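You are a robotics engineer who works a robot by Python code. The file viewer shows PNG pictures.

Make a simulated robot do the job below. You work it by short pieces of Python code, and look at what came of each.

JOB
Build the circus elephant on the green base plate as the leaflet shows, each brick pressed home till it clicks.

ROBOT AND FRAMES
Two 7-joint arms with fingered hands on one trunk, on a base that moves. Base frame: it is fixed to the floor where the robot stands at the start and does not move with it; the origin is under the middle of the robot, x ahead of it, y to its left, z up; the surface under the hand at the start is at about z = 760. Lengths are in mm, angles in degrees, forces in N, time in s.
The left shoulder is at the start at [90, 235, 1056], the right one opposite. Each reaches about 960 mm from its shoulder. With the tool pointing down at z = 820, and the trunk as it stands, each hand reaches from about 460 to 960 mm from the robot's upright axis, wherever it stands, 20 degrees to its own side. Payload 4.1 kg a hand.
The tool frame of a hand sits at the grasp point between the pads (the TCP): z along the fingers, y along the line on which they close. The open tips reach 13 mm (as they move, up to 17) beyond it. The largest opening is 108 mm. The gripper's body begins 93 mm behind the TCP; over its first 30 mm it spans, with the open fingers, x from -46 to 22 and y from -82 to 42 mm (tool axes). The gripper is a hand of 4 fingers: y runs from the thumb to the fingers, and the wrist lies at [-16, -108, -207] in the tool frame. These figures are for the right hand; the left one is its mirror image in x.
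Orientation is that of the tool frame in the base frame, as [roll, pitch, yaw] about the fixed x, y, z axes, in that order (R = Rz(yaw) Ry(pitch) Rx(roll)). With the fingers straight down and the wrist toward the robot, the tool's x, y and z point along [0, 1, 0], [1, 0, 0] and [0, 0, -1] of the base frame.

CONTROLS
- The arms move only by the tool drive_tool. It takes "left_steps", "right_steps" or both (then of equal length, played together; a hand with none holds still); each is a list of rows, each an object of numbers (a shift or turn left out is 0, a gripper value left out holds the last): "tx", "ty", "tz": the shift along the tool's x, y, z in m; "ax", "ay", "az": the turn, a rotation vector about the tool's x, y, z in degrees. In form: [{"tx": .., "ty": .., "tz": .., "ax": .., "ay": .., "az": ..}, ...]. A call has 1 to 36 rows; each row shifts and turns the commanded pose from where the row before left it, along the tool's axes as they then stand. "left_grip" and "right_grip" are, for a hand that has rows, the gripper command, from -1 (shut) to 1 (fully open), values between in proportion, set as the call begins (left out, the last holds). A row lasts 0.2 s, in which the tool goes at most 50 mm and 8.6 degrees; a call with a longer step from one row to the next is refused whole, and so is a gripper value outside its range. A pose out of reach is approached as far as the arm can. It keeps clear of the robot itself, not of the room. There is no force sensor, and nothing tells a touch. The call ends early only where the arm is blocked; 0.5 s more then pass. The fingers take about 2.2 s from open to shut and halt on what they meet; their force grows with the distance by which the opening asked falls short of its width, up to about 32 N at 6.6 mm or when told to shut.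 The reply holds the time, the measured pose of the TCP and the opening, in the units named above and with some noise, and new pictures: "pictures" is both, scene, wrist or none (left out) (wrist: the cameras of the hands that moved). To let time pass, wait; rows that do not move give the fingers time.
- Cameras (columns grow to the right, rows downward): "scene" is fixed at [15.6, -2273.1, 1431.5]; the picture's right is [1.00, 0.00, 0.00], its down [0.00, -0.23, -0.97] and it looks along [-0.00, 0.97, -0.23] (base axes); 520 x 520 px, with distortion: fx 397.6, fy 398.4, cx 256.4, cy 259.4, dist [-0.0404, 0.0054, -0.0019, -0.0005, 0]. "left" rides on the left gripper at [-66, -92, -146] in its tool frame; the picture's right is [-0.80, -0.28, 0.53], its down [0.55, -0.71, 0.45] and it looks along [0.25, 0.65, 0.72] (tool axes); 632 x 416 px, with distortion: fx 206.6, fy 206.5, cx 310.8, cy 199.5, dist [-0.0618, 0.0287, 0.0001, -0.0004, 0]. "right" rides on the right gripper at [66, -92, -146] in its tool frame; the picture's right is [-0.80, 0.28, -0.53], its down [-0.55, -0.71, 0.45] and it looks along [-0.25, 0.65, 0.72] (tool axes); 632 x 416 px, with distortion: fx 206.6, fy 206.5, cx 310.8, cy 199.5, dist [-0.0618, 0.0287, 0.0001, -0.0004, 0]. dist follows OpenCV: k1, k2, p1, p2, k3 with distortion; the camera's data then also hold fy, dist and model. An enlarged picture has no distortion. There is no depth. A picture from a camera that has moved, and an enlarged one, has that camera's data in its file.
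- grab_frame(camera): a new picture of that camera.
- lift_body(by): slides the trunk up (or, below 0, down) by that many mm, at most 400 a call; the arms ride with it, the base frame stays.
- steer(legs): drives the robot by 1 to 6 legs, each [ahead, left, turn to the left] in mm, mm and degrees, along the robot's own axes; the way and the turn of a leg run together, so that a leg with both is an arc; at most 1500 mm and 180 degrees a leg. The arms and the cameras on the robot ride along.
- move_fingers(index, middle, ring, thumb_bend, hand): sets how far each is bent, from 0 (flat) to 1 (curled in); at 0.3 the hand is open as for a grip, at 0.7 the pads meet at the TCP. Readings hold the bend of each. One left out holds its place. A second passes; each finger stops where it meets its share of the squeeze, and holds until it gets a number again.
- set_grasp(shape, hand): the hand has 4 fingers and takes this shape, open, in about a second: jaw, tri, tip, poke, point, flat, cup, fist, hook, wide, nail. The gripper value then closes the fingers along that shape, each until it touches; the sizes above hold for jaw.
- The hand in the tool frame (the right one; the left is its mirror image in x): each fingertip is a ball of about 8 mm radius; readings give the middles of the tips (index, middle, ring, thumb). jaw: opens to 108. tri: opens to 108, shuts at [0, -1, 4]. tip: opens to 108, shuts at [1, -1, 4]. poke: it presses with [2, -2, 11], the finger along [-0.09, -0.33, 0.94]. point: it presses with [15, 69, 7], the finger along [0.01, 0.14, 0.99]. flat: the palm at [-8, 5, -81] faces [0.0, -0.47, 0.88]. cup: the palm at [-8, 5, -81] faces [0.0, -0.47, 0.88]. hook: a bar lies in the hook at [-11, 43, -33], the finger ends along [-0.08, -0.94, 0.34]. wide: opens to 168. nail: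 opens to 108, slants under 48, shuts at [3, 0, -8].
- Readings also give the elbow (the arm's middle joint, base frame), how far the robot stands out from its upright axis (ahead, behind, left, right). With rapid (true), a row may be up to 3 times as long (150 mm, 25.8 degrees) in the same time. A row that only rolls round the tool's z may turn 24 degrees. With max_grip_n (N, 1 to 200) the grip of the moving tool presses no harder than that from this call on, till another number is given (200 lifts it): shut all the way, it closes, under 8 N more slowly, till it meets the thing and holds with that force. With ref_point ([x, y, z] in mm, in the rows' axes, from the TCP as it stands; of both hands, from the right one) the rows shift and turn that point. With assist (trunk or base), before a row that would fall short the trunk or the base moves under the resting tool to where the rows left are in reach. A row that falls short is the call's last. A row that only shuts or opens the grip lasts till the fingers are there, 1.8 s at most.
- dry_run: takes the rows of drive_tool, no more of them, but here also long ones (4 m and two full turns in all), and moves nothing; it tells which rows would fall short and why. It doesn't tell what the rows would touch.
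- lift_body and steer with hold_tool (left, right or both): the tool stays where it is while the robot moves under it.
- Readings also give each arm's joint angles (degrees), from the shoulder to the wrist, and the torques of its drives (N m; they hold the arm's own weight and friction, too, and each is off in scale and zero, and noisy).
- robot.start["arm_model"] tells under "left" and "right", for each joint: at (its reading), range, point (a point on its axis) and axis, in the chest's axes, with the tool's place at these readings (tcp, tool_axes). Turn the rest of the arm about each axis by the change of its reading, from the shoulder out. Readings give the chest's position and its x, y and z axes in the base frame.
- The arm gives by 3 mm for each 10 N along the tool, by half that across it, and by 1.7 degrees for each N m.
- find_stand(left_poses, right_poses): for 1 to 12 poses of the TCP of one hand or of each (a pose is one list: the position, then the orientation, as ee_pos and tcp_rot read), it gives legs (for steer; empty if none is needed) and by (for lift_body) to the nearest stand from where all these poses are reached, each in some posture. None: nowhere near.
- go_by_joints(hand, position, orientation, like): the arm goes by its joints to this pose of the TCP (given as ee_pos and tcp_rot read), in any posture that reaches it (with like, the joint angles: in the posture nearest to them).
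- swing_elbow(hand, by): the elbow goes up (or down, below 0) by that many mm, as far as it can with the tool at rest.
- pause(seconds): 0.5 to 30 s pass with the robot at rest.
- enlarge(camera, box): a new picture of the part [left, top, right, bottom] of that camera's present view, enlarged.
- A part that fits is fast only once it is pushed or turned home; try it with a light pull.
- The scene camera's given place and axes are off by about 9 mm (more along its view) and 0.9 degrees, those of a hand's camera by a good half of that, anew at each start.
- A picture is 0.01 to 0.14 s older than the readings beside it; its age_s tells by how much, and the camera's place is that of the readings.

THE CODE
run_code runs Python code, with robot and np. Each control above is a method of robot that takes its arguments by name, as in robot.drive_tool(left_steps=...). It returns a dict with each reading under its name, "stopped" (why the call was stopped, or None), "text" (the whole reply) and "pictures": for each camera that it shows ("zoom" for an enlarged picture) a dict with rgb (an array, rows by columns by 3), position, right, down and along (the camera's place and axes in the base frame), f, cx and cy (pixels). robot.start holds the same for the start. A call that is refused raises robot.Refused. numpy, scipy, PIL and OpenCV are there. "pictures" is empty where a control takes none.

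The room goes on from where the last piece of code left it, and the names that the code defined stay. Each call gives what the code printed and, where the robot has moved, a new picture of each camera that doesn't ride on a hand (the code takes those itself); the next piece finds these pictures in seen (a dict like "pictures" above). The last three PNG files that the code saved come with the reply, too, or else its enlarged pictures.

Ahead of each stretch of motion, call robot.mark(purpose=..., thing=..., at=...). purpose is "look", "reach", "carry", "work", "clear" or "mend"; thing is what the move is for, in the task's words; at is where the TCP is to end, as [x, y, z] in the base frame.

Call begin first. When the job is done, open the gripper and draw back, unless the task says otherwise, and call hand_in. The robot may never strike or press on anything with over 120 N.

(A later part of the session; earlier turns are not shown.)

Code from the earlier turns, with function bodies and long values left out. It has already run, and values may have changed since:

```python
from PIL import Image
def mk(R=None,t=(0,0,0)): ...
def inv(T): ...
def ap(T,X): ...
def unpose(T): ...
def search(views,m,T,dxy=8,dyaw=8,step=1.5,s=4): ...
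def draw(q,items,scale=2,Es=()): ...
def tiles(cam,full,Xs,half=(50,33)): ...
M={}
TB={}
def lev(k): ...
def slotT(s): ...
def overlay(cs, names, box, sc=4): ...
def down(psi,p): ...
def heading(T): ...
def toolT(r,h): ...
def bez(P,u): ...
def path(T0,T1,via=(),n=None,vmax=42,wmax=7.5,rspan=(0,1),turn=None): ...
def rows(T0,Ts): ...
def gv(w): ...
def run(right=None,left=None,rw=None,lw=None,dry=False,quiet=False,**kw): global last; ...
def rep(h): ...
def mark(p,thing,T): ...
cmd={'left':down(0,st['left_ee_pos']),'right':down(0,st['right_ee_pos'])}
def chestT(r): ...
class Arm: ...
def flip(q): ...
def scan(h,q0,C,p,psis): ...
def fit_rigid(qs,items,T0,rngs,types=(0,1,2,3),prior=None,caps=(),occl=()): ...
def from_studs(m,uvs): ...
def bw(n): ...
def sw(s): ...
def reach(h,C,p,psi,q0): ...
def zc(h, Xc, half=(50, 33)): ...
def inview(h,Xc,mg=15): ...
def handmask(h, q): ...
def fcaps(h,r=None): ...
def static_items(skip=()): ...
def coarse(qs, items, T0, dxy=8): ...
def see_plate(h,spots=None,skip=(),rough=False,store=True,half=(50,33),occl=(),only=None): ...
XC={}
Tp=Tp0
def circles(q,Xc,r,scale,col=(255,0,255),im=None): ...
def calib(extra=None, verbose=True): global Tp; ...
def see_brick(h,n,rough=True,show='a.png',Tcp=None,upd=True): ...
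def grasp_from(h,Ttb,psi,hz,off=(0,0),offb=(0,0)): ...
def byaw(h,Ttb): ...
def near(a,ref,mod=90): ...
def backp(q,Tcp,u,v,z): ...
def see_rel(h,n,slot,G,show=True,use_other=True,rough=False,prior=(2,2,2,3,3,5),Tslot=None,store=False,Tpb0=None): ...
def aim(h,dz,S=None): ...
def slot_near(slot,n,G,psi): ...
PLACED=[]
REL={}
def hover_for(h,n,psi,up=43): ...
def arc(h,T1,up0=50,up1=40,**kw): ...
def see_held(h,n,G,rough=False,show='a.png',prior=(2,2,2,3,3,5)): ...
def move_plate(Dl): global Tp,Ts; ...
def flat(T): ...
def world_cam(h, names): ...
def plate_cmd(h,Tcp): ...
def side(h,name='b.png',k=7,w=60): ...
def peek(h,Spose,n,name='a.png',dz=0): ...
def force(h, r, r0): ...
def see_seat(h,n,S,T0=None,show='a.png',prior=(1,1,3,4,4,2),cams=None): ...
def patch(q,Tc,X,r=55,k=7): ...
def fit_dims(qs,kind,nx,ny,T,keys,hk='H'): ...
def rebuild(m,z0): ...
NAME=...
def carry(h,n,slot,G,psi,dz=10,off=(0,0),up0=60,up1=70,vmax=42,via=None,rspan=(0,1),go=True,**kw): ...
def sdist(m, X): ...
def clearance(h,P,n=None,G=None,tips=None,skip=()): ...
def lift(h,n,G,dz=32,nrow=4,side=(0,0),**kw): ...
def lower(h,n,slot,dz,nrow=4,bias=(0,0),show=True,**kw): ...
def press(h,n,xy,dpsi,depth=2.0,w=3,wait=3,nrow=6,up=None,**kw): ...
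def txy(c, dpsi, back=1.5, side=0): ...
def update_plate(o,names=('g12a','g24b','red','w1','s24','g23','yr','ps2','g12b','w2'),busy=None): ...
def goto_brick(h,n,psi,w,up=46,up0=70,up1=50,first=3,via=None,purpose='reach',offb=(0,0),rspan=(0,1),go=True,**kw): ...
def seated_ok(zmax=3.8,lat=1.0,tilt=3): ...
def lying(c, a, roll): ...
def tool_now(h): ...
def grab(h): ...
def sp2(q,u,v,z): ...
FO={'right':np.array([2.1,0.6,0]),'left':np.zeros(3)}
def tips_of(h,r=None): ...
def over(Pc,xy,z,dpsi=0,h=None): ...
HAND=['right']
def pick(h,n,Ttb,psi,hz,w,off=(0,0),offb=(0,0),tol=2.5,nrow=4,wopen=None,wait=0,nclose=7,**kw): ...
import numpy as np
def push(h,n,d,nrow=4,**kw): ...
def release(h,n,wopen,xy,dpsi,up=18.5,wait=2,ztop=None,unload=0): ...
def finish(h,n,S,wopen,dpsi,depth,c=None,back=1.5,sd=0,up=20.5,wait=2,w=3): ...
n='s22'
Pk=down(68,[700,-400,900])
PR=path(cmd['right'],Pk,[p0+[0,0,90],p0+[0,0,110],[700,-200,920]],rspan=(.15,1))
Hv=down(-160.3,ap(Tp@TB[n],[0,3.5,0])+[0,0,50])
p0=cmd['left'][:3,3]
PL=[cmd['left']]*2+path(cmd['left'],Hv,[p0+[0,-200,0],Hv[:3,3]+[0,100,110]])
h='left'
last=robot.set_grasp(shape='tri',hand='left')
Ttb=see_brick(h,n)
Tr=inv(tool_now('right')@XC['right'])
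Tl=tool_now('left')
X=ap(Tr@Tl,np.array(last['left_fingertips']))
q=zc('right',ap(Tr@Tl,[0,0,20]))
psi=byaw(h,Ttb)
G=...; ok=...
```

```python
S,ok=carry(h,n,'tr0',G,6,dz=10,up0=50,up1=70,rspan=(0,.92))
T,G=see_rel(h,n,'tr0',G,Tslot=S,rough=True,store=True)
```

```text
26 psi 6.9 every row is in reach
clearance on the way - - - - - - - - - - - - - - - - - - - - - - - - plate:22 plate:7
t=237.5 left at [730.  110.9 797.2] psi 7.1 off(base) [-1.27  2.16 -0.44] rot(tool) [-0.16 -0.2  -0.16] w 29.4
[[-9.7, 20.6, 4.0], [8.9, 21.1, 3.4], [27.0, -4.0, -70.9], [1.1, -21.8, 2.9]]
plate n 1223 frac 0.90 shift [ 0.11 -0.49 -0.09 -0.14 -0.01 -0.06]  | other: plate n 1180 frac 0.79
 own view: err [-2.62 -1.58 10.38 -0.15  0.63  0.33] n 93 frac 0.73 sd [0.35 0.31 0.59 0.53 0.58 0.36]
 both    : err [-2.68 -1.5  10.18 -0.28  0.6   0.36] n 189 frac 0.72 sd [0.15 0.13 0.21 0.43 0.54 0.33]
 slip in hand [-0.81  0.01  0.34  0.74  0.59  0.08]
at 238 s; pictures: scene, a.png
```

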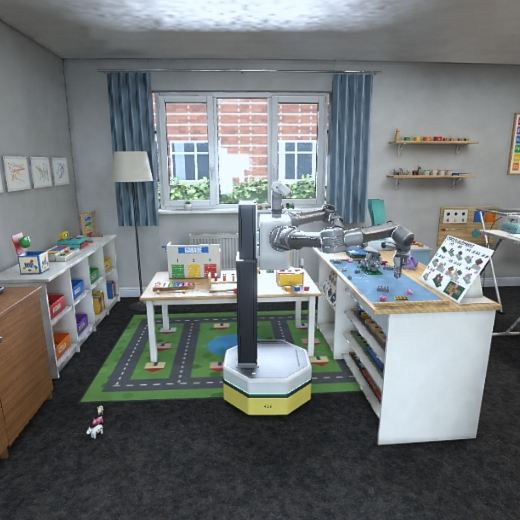

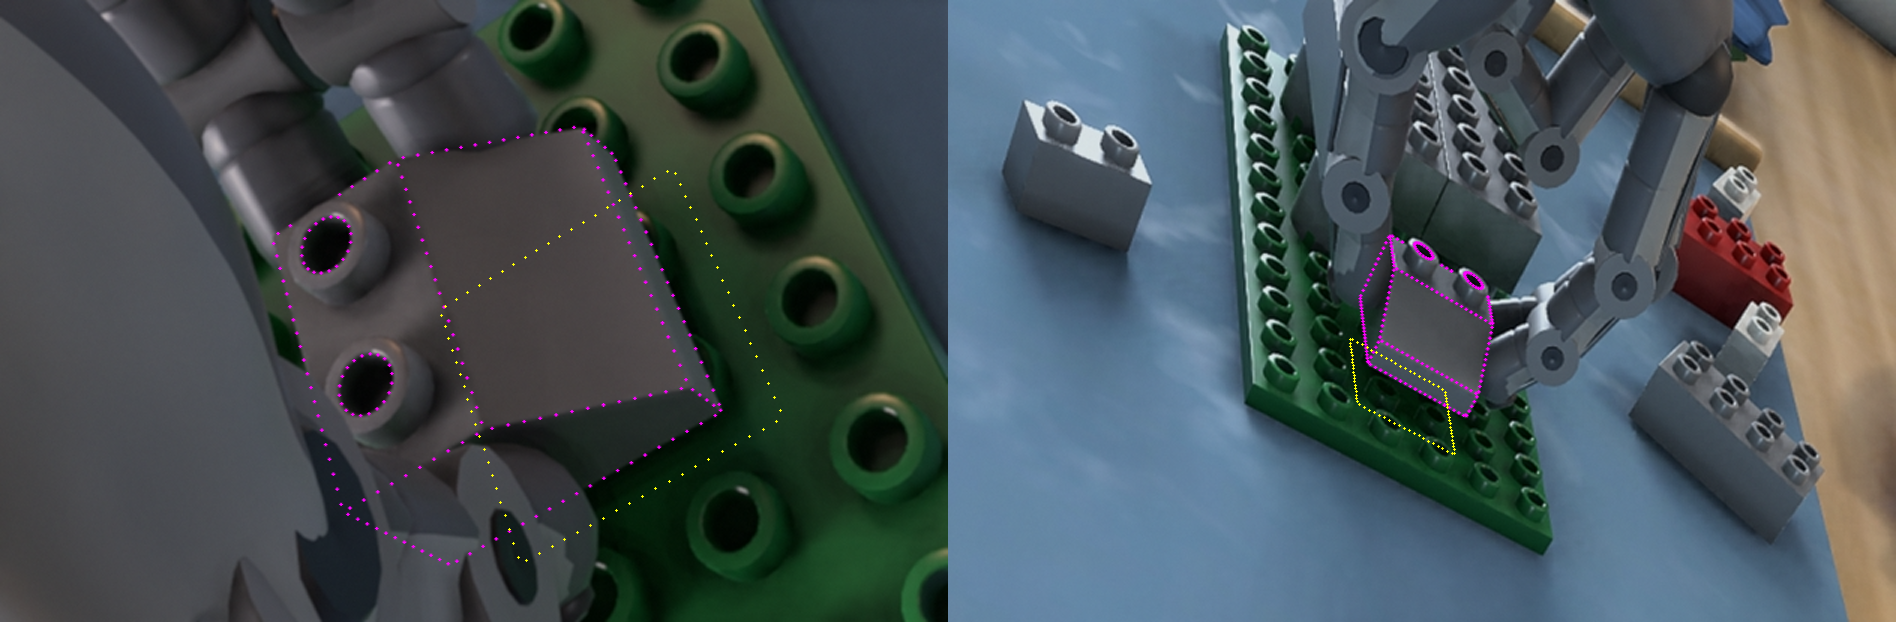

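```python
T,G=lower(h,n,'tr0',1.0,rough=True);print(seated_ok())
```

```text
t=238.8 left at [731.2 107.8 790.9] psi 6.7 off(base) [-1.74  1.39  2.5 ] rot(tool) [-0.29  0.2  -0.11] w 30.0
[[-9.7, 20.6, 4.0], [8.9, 21.1, 3.4], [27.0, -4.0, -70.9], [1.1, -21.8, 2.9]]
plate n 1229 frac 0.92 shift [ 0.22 -0.1   0.49 -0.17  0.07 -0.02]  | other: plate n 794 frac 0.65
 own view: err [ 0.04 -0.27  3.49 -0.07 -0.38 -0.03] n 99 frac 0.76 sd [0.37 0.3  0.6  0.53 0.57 0.38]
 both    : err [-0.05 -0.06  3.17 -0.1  -0.51 -0.04] n 197 frac 0.75 sd [0.16 0.13 0.22 0.44 0.57 0.35]
 slip in hand [ 0.05 -0.01  0.14 -0.76  0.24  0.05]
True
at 239 s; pictures: scene, a.png
```

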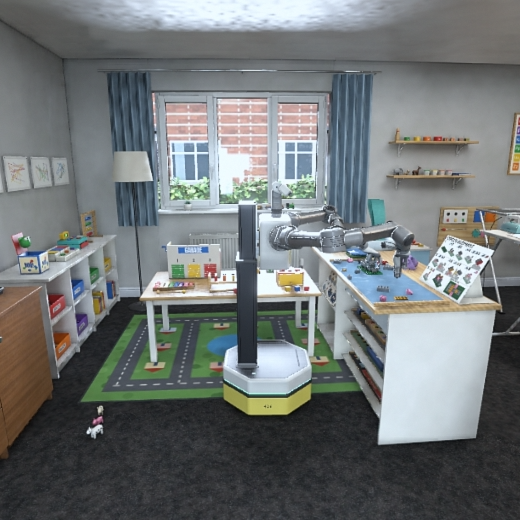

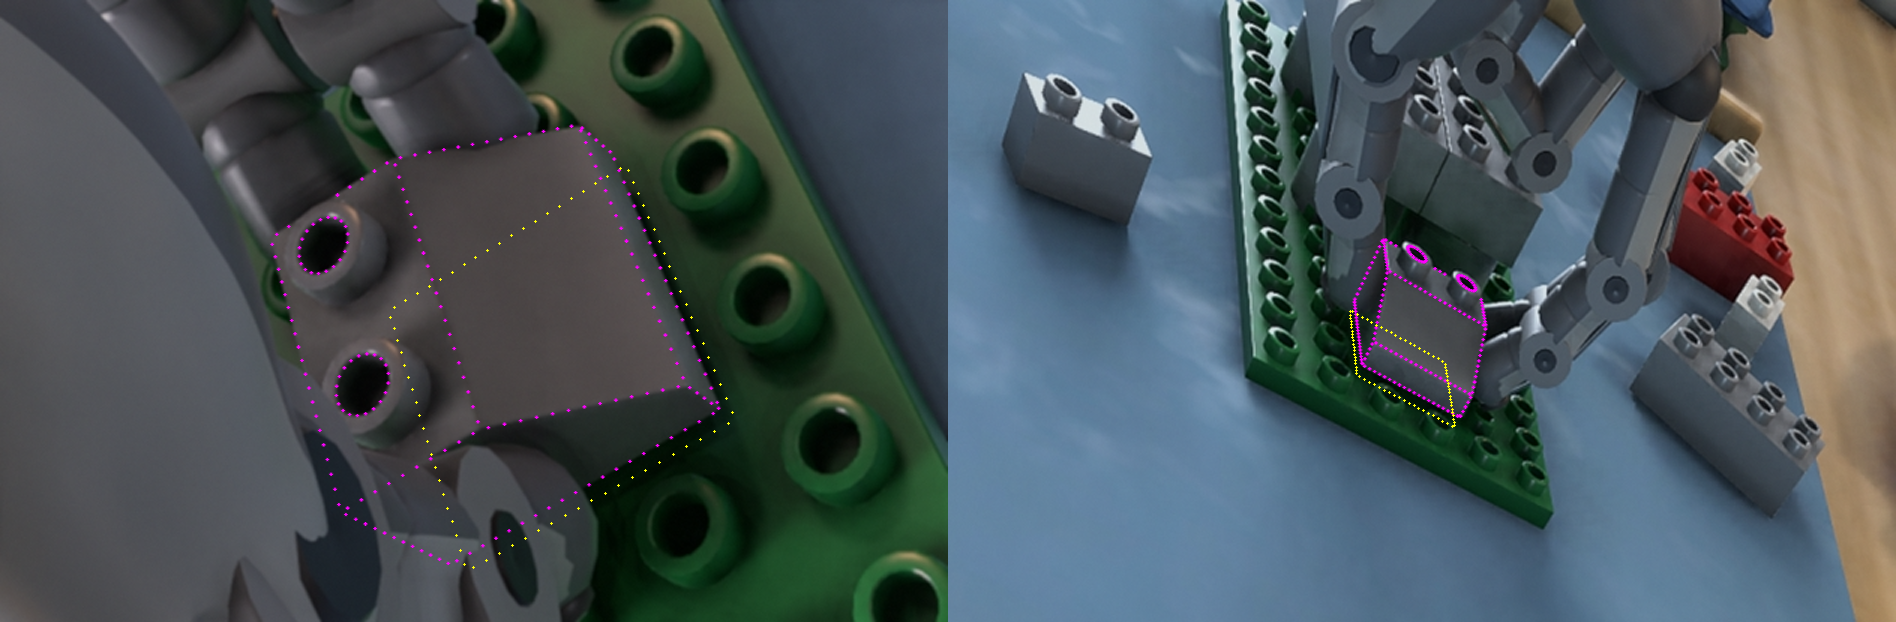

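```python
def reseat(h,n,S,show='b.png',dz=2):
    T=see_seat(h,n,S,mk(t=[0,0,dz])@S,show=show);e=unpose(mk(t=-S[:3,3])@T@mk(S[:3,:3].T));REL['Pc']=plate_cmd(h,REL['Tc']);return e
def turn_over(h,n,xy,dpsi,up=20.5,w=3,**kw):
    A=over(REL['Pc'],xy,REL['zt']+up,dpsi,h);mark('work',NAME[n]+': press home',A)
    run(**{h:path(cmd[h],A),h[0]+'w':w},**kw);print(last[h+'_fingertips'])
release(h,n,44,[60,0],0,up=23)
xy=np.array([51.0,0])
turn_over(h,n,xy,-90,up=20,max_grip_n=30)
e=reseat(h,n,S)
print(ap(inv(REL['Pc'])@cmd[h],tips_of(h)))
```

```text
t=241.3 left at [729.4 109.2 819.8] psi 6.7 off(base) [-1.26  1.39 -0.24] rot(tool) [-0.2 -0.1 -0.3] w 44.2
t=244.7 left at [729.3 119.2 817.2] psi -83.9 off(base) [-0.96  1.66  0.14] rot(tool) [-0.1 -0.   0.3] w 2.6
[[-9.2, 9.6, 3.7], [9.8, 9.3, 3.8], [26.6, -7.8, -59.8], [-2.1, -10.1, 4.2]]
  left plate n 1019 frac 0.99 shift [ 1.56  0.78  0.55  0.17  0.01 -0.11]
  right plate n 1969 frac 0.89 shift [-2.85 -0.01 -0.95 -0.04 -0.03 -0.12]
s22 seat err [ 0.09  0.15  2.95  0.01 -0.14 -0.07] n 195 frac 0.81 sd [0.13 0.17 0.18 0.72 0.52 0.39]
[[ 57.71 -11.69  46.19]
 [ 57.47   7.31  46.01]
 [ 40.22  24.41 109.49]
 [ 38.03  -4.53  45.6 ]]
at 245 s; pictures: scene, b.png
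```

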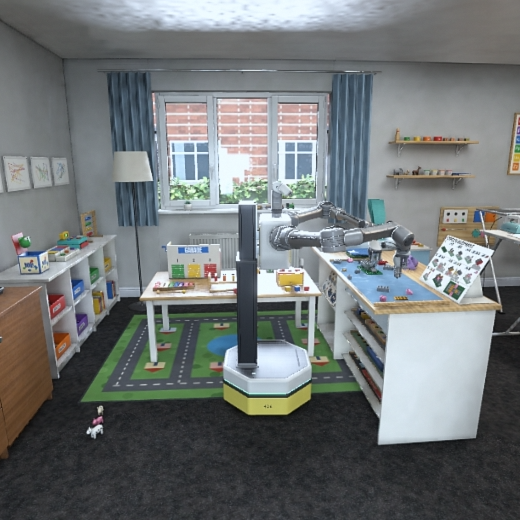

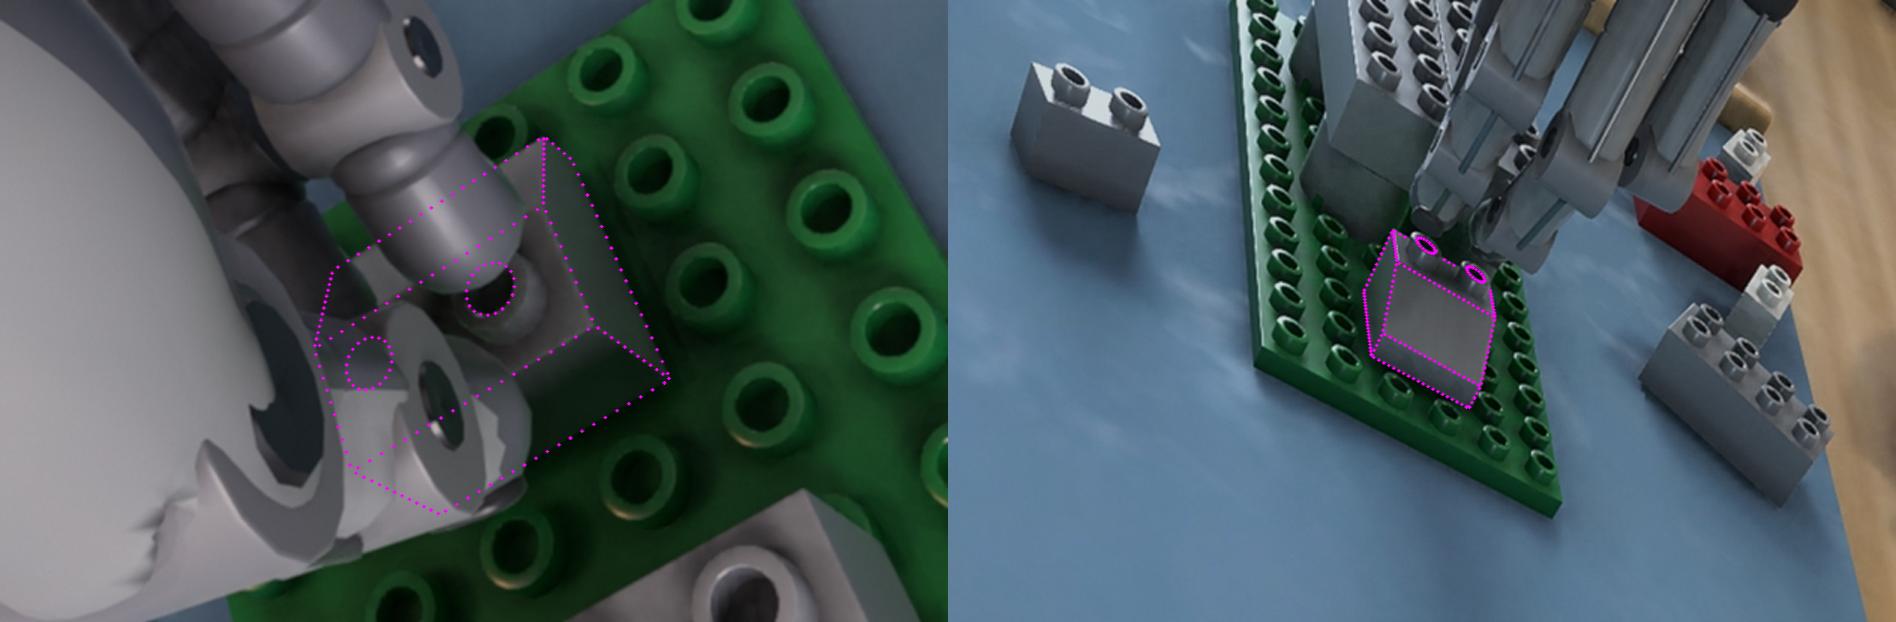

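```python
xy=np.array([49.8,-0.2])
press(h,n,xy,-90,depth=3,w=None,wait=0)
T=see_seat(h,n,S)
```

```text
t=246.4 left at [730.2 114.7 807. ] psi -83.8 off(base) [-2.57 -1.52 13.55] rot(tool) [-0.5   0.4   0.37] w 3.0
[[-8.3, 5.7, 2.0], [9.4, 7.5, 3.0], [26.6, -7.8, -59.8], [-1.5, -10.8, 4.1]] F [  6.98   2.08 -32.06]
  left plate n 917 frac 0.98 shift [ 1.04 -0.07 -0.21  0.18  0.1  -0.07]
  right plate n 1925 frac 0.88 shift [-1.78  0.31 -1.37 -0.06 -0.05 -0.19]
s22 seat err [ 0.19  0.22 -0.39  0.29 -0.05 -0.33] n 172 frac 0.82 sd [0.12 0.18 0.2  0.64 0.5  0.37]
at 246 s; pictures: scene, a.png
```

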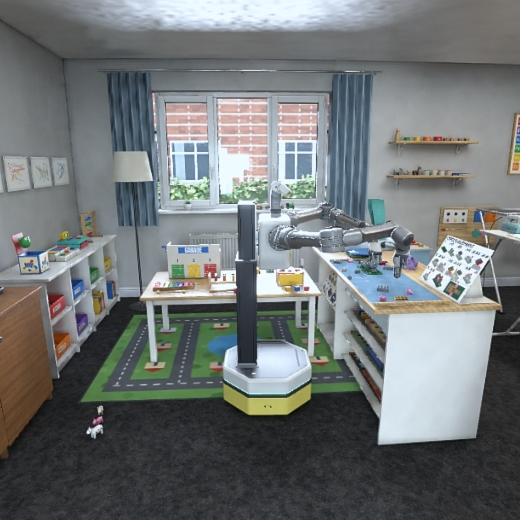

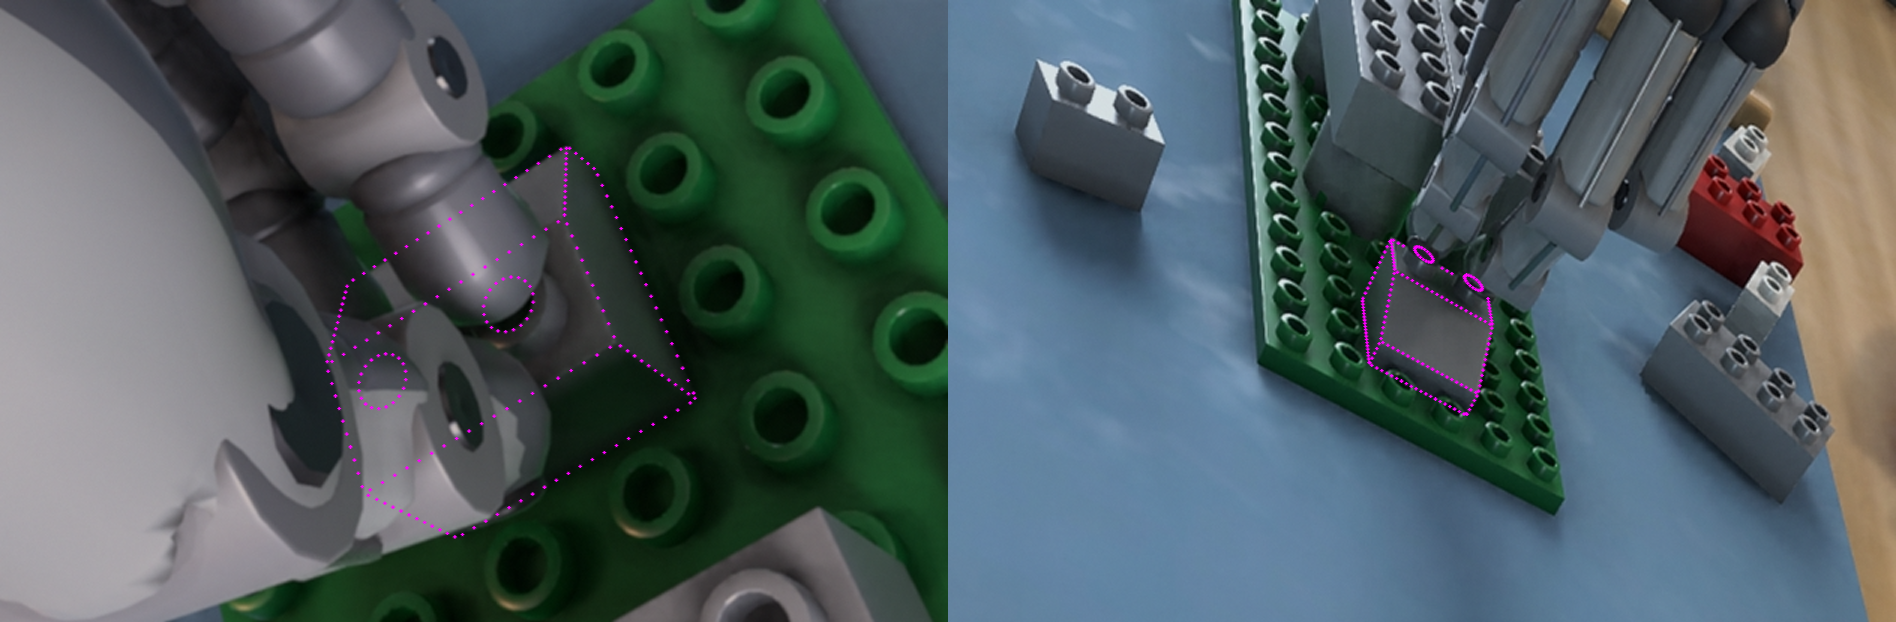

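```python
PLACED.append(n);TB[n]=S
n='g12a';print(unpose(Tp@TB[n]))
Ttb=goto_brick(h,n,-68,36,up=46,up0=55,up1=25,rspan=(.2,1),first=2)
Ts_=see_seat(h,'s22',TB['s22'],show='b.png')
```

```text
[634.13 108.65 767.43   0.06  -0.02  22.21]
6 every row is in reach
tip-s22:-8 tip-s22:8 tip-b26b:24 - tip-g12a:22 tip-g12a:12
t=249.5 left at [632.1 111.5 811.6] psi -68.3 off(base) [-2.03  2.85 -1.83] rot(tool) [-0.3  0.2  0.3] w 35.5
[[-10.1, 24.5, 3.8], [8.8, 26.1, 4.6], [26.6, -7.8, -59.8], [2.1, -25.8, 2.6]]
g12a n 115 rms 0.45 frac 0.85 vs predicted [-0.21 -0.51 -0.91 -0.02 -0.01 -0.09] sd [0.25 0.37 0.65 0.19 0.19 0.4 ]
brick in tool [   0.01    3.44   45.34 -179.74   -0.2    -0.39]
  left plate n 883 frac 0.93 shift [ 1.03  0.18 -0.95  0.04  0.09 -0.14]
  right plate n 2326 frac 0.82 shift [-0.51 -0.46 -1.49 -0.13 -0.15 -0.02]
s22 seat err [-0.16  0.42 -0.41  0.63  0.94  0.16] n 163 frac 0.84 sd [0.34 0.92 0.46 1.11 0.88 0.8 ]
at 249 s; pictures: scene, a.png, b.png
```

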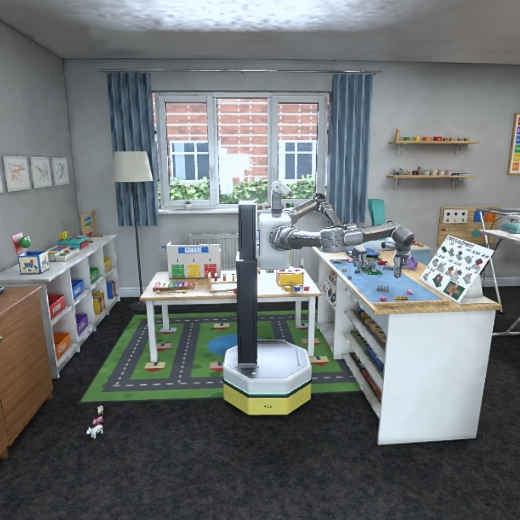

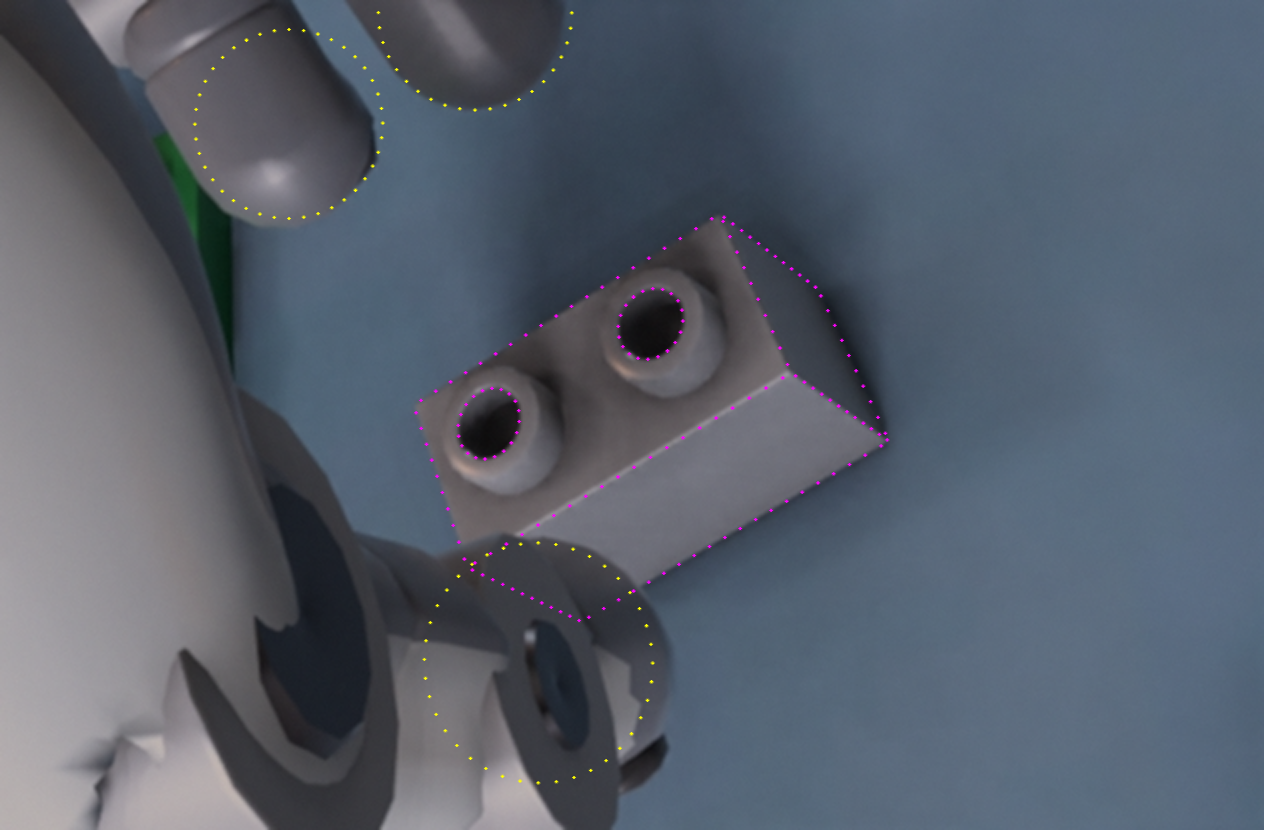

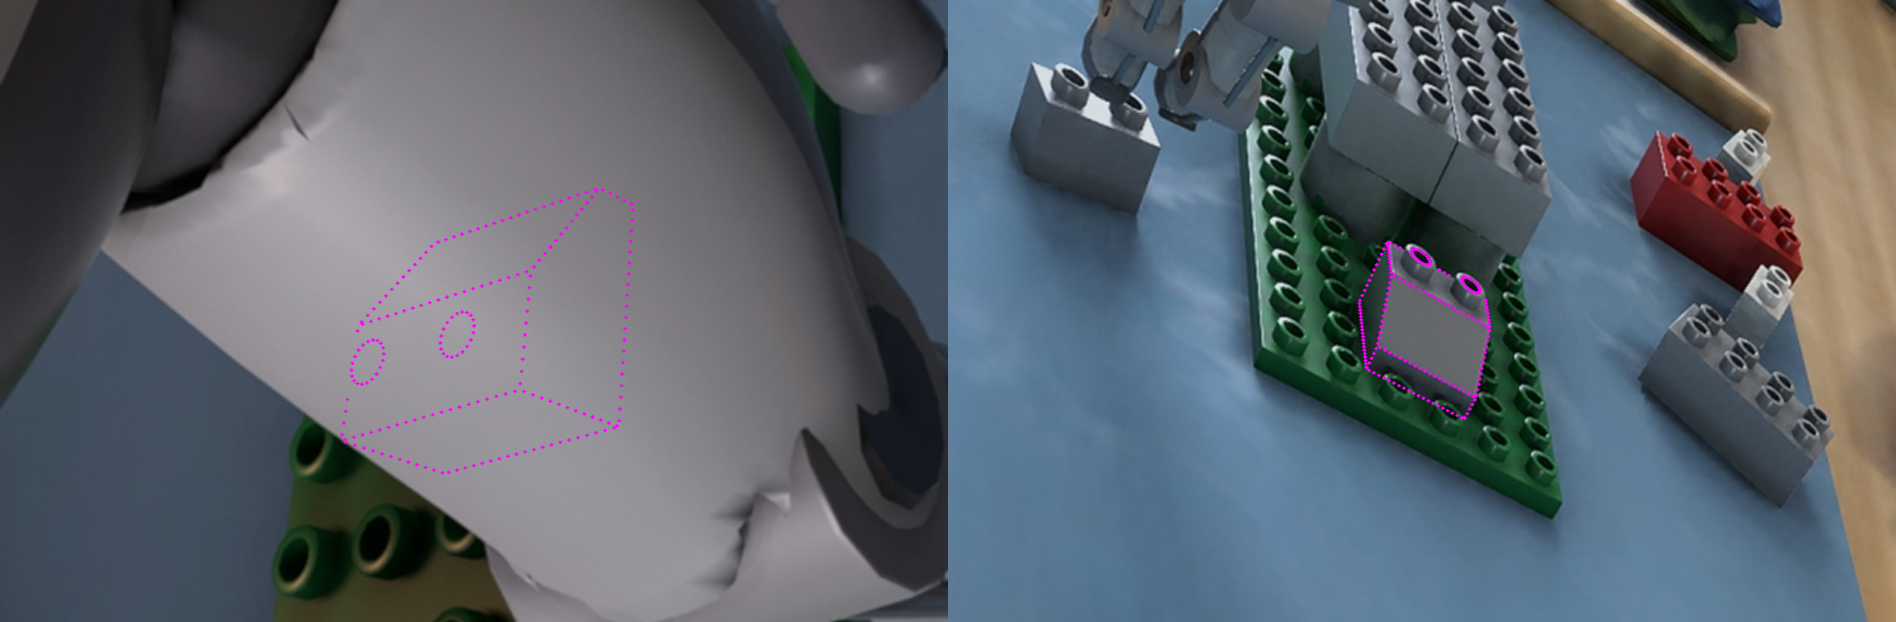

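```python
psi=near(byaw(h,Ttb),-68);print(psi)
G,ok=pick(h,n,Ttb,psi,15.5,7,nrow=4,nclose=5,max_grip_n=10);print(ok)
if ok: G,ok=lift(h,n,G,30,side=(4,0));print(ok)
S,_=carry(h,n,'tr1',G,-84,dz=10,up0=35,up1=30,go=False)
```

```text
-67.60973699851039
t=250.7 left at [633.2 108.6 782.9] psi -67.6 off(base) [-1.96  2.49 -0.69] rot(tool) [ 0.    0.   -0.01] w 35.7
g12a n 113 rms 0.51 frac 0.93 vs predicted [ 0.46 -0.14 -0.13 -0.02 -0.03  0.42] sd [0.22 0.43 0.64 0.19 0.18 0.38]
brick in tool [   0.4     0.77   15.6  -179.95   -0.02   -0.13] off [0.4  0.07 0.1 ] [[-10.1, 24.5, 3.8], [8.8, 26.1, 4.6], [26.6, -7.8, -59.8], [2.1, -25.8, 2.6]]
t=252.8 left at [633.3 109.  782.6] psi -67.6 off(base) [-1.86  2.89 -0.99] rot(tool) [-0.1   0.1  -0.01] w 12.2
[[-8.9, 11.8, 3.5], [9.6, 13.4, 4.3], [26.7, -7.2, -67.8], [0.0, -13.6, 3.5]]
g12a in tool [   0.25   -0.72   15.33 -178.56    0.3     0.47] n 71 frac 0.92 slip [-0.15  1.49  0.26  1.39 -0.33 -0.59]
True
t=254.1 left at [638.9 107.5 813.5] psi -67.6 off(base) [-0.26  1.39 -0.09] rot(tool) [-0.1   0.1  -0.01] w 12.3
[[-8.9, 11.8, 3.5], [8.8, 13.5, 4.1], [27.1, -3.7, -71.3], [0.1, -14.8, 2.4]]
g12a in tool [   0.36   -0.89   15.62 -177.88    0.61    0.5 ] n 64 frac 0.83 slip [ 0.1   0.17 -0.29  0.68 -0.31 -0.02]
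True
5 psi -83.1 every row is in reach
clearance on the way - - - s22:20 s22:7
at 254 s; pictures: scene, b.png, a.png
```

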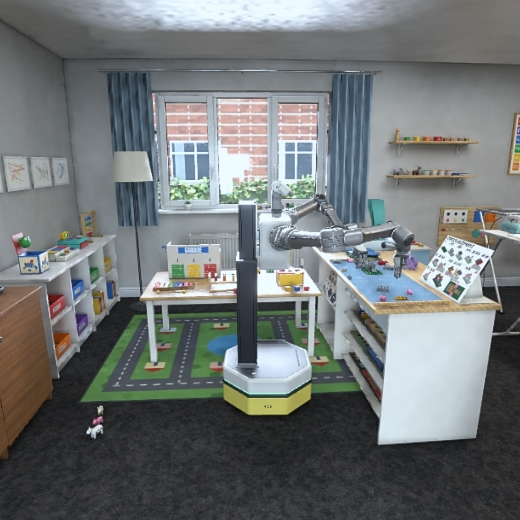

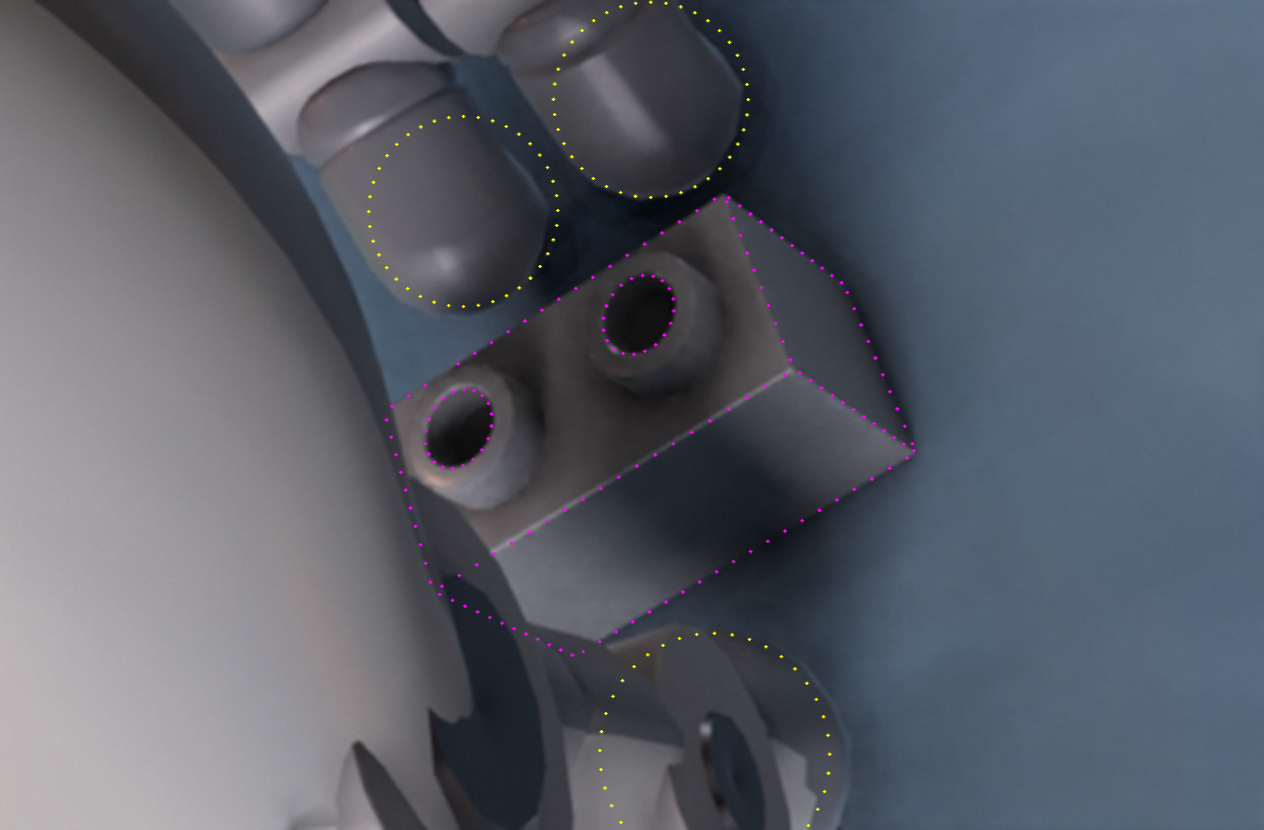

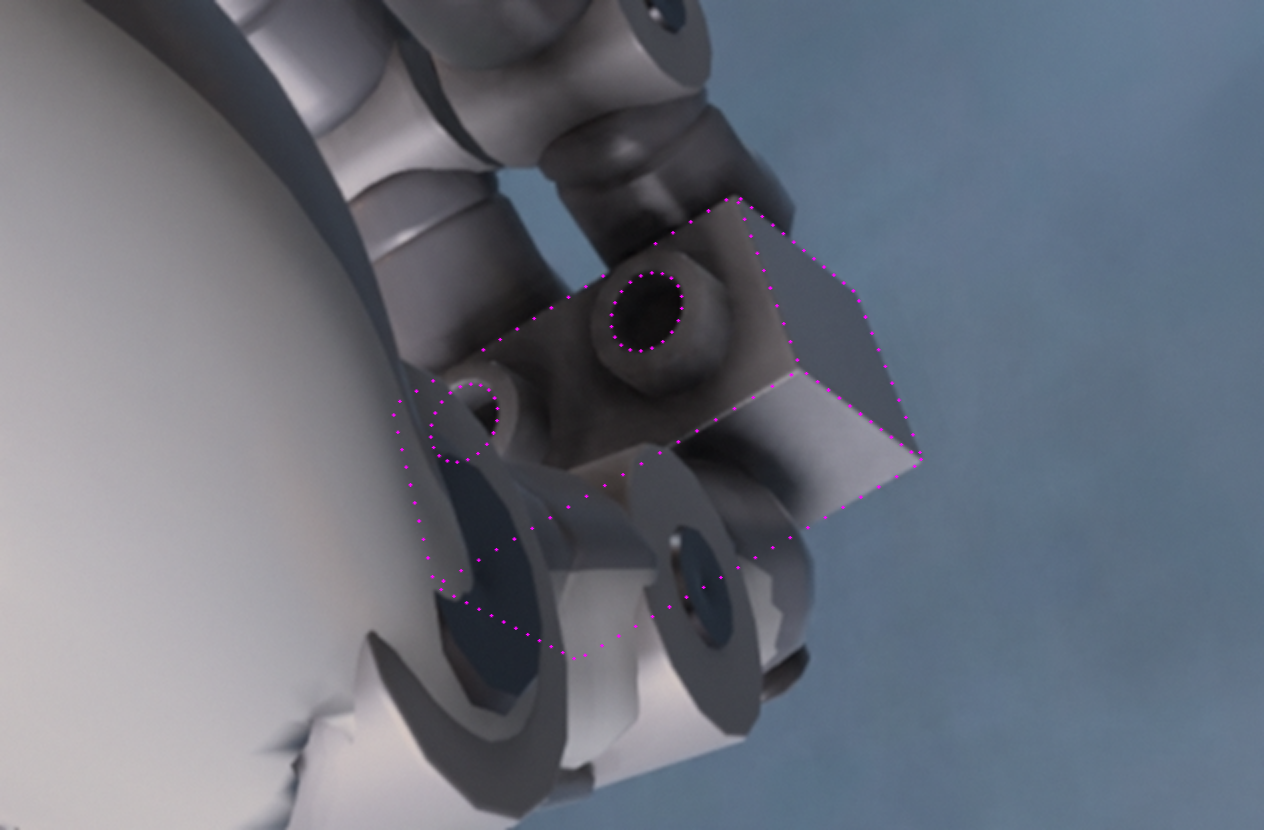

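```python
S,ok=carry(h,n,'tr1',G,-84,dz=10,up0=35,up1=30,vmax=30)
T,G=see_rel(h,n,'tr1',G,Tslot=S,rough=True,store=True)
```

```text
6 psi -83.1 every row is in reach
clearance on the way - - - - s22:17 s22:7
t=256.5 left at [730.3 114.5 818.4] psi -83.1 off(base) [-1.31  1.91  0.33] rot(tool) [ 0.16  0.12 -0.  ] w 12.2
[[-8.9, 11.8, 3.5], [8.8, 13.5, 4.1], [27.1, -3.7, -71.3], [0.1, -14.8, 2.4]]
plate n 1559 frac 0.99 shift [ 0.64  0.02 -0.12  0.05 -0.04 -0.  ]  | other: plate n 1469 frac 0.90
 own view: err [-3.48 -0.61  9.9   0.19  0.22  0.18] n 68 frac 0.88 sd [0.38 0.66 0.99 0.77 0.49 0.58]
 both    : err [-3.35 -0.54  9.62  0.11  0.38  0.24] n 102 frac 0.92 sd [0.13 0.23 0.32 0.69 0.42 0.56]
 slip in hand [ 0.22 -0.01 -0.34  0.22 -0.01  0.19]
at 257 s; pictures: scene, a.png
```

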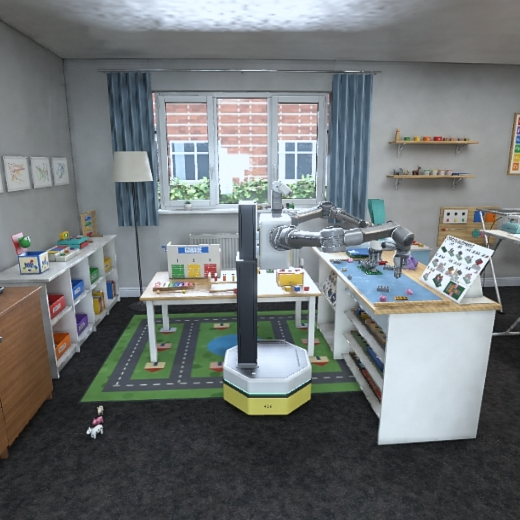

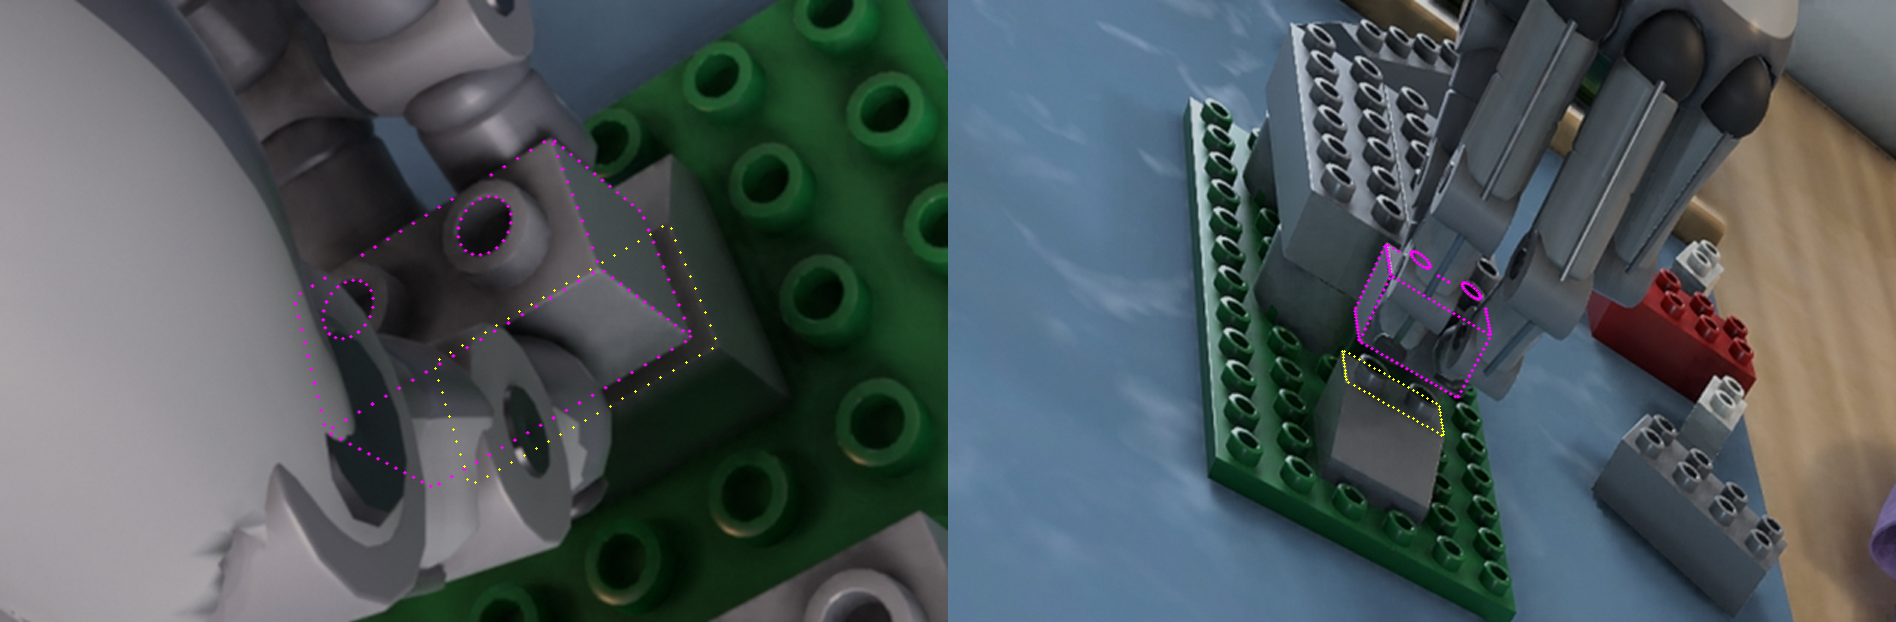

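```python
T,G=lower(h,n,'tr1',1.0,rough=True,show='b.png');print(seated_ok())
if seated_ok():
    push(h,n,7)
    T,G2=see_rel(h,n,'tr1',G,Tslot=S,rough=True,Tpb0=mk(t=[0,0,1.2])@S)
```

```text
t=257.8 left at [730.9 111.7 809.5] psi -83.5 off(base) [-1.62  2.29  0.04] rot(tool) [0.14 0.23 0.16] w 12.3
[[-8.9, 11.8, 3.5], [8.8, 13.5, 4.1], [27.1, -3.7, -71.3], [0.1, -14.8, 2.4]]
plate n 1439 frac 0.99 shift [ 0.86  0.3  -0.77  0.15  0.03 -0.04]  | other: plate n 1101 frac 0.73
 own view: err [ 0.    0.1   2.73  0.85 -0.29 -0.26] n 70 frac 0.91 sd [0.43 0.64 0.99 0.78 0.48 0.66]
 both    : err [-0.07  0.1   2.74  0.85 -0.19  0.03] n 96 frac 0.88 sd [0.15 0.27 0.4  0.73 0.43 0.63]
 slip in hand [ 0.14 -0.01  0.51 -0.18 -0.84  0.21]
True
t=259.1 left at [730.9 110.9 806.4] psi -83.5 off(base) [-1.62  1.49  3.94] rot(tool) [0.14 0.33 0.16] w 12.7
[[-8.9, 11.8, 3.5], [8.9, 12.0, 4.1], [27.1, -3.7, -71.3], [0.1, -14.8, 2.4]] F [ 1.2  -1.16 -7.01]
plate n 1392 frac 0.99 shift [ 0.38 -0.23 -0.32  0.11  0.02 -0.02]  | other: plate n 992 frac 0.67
 own view: err [-0.98 -0.66  1.22 -0.49  0.03 -0.59] n 71 frac 0.87 sd [0.37 0.6  0.9  0.74 0.54 0.62]
 both    : err [-0.68 -0.41  0.47 -0.61  0.48 -0.3 ] n 90 frac 0.81 sd [0.21 0.35 0.53 0.82 0.47 0.68]
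 slip in hand [-0.81  0.82  1.46  0.7   1.6  -0.36]
at 259 s; pictures: scene, b.png, a.png
```

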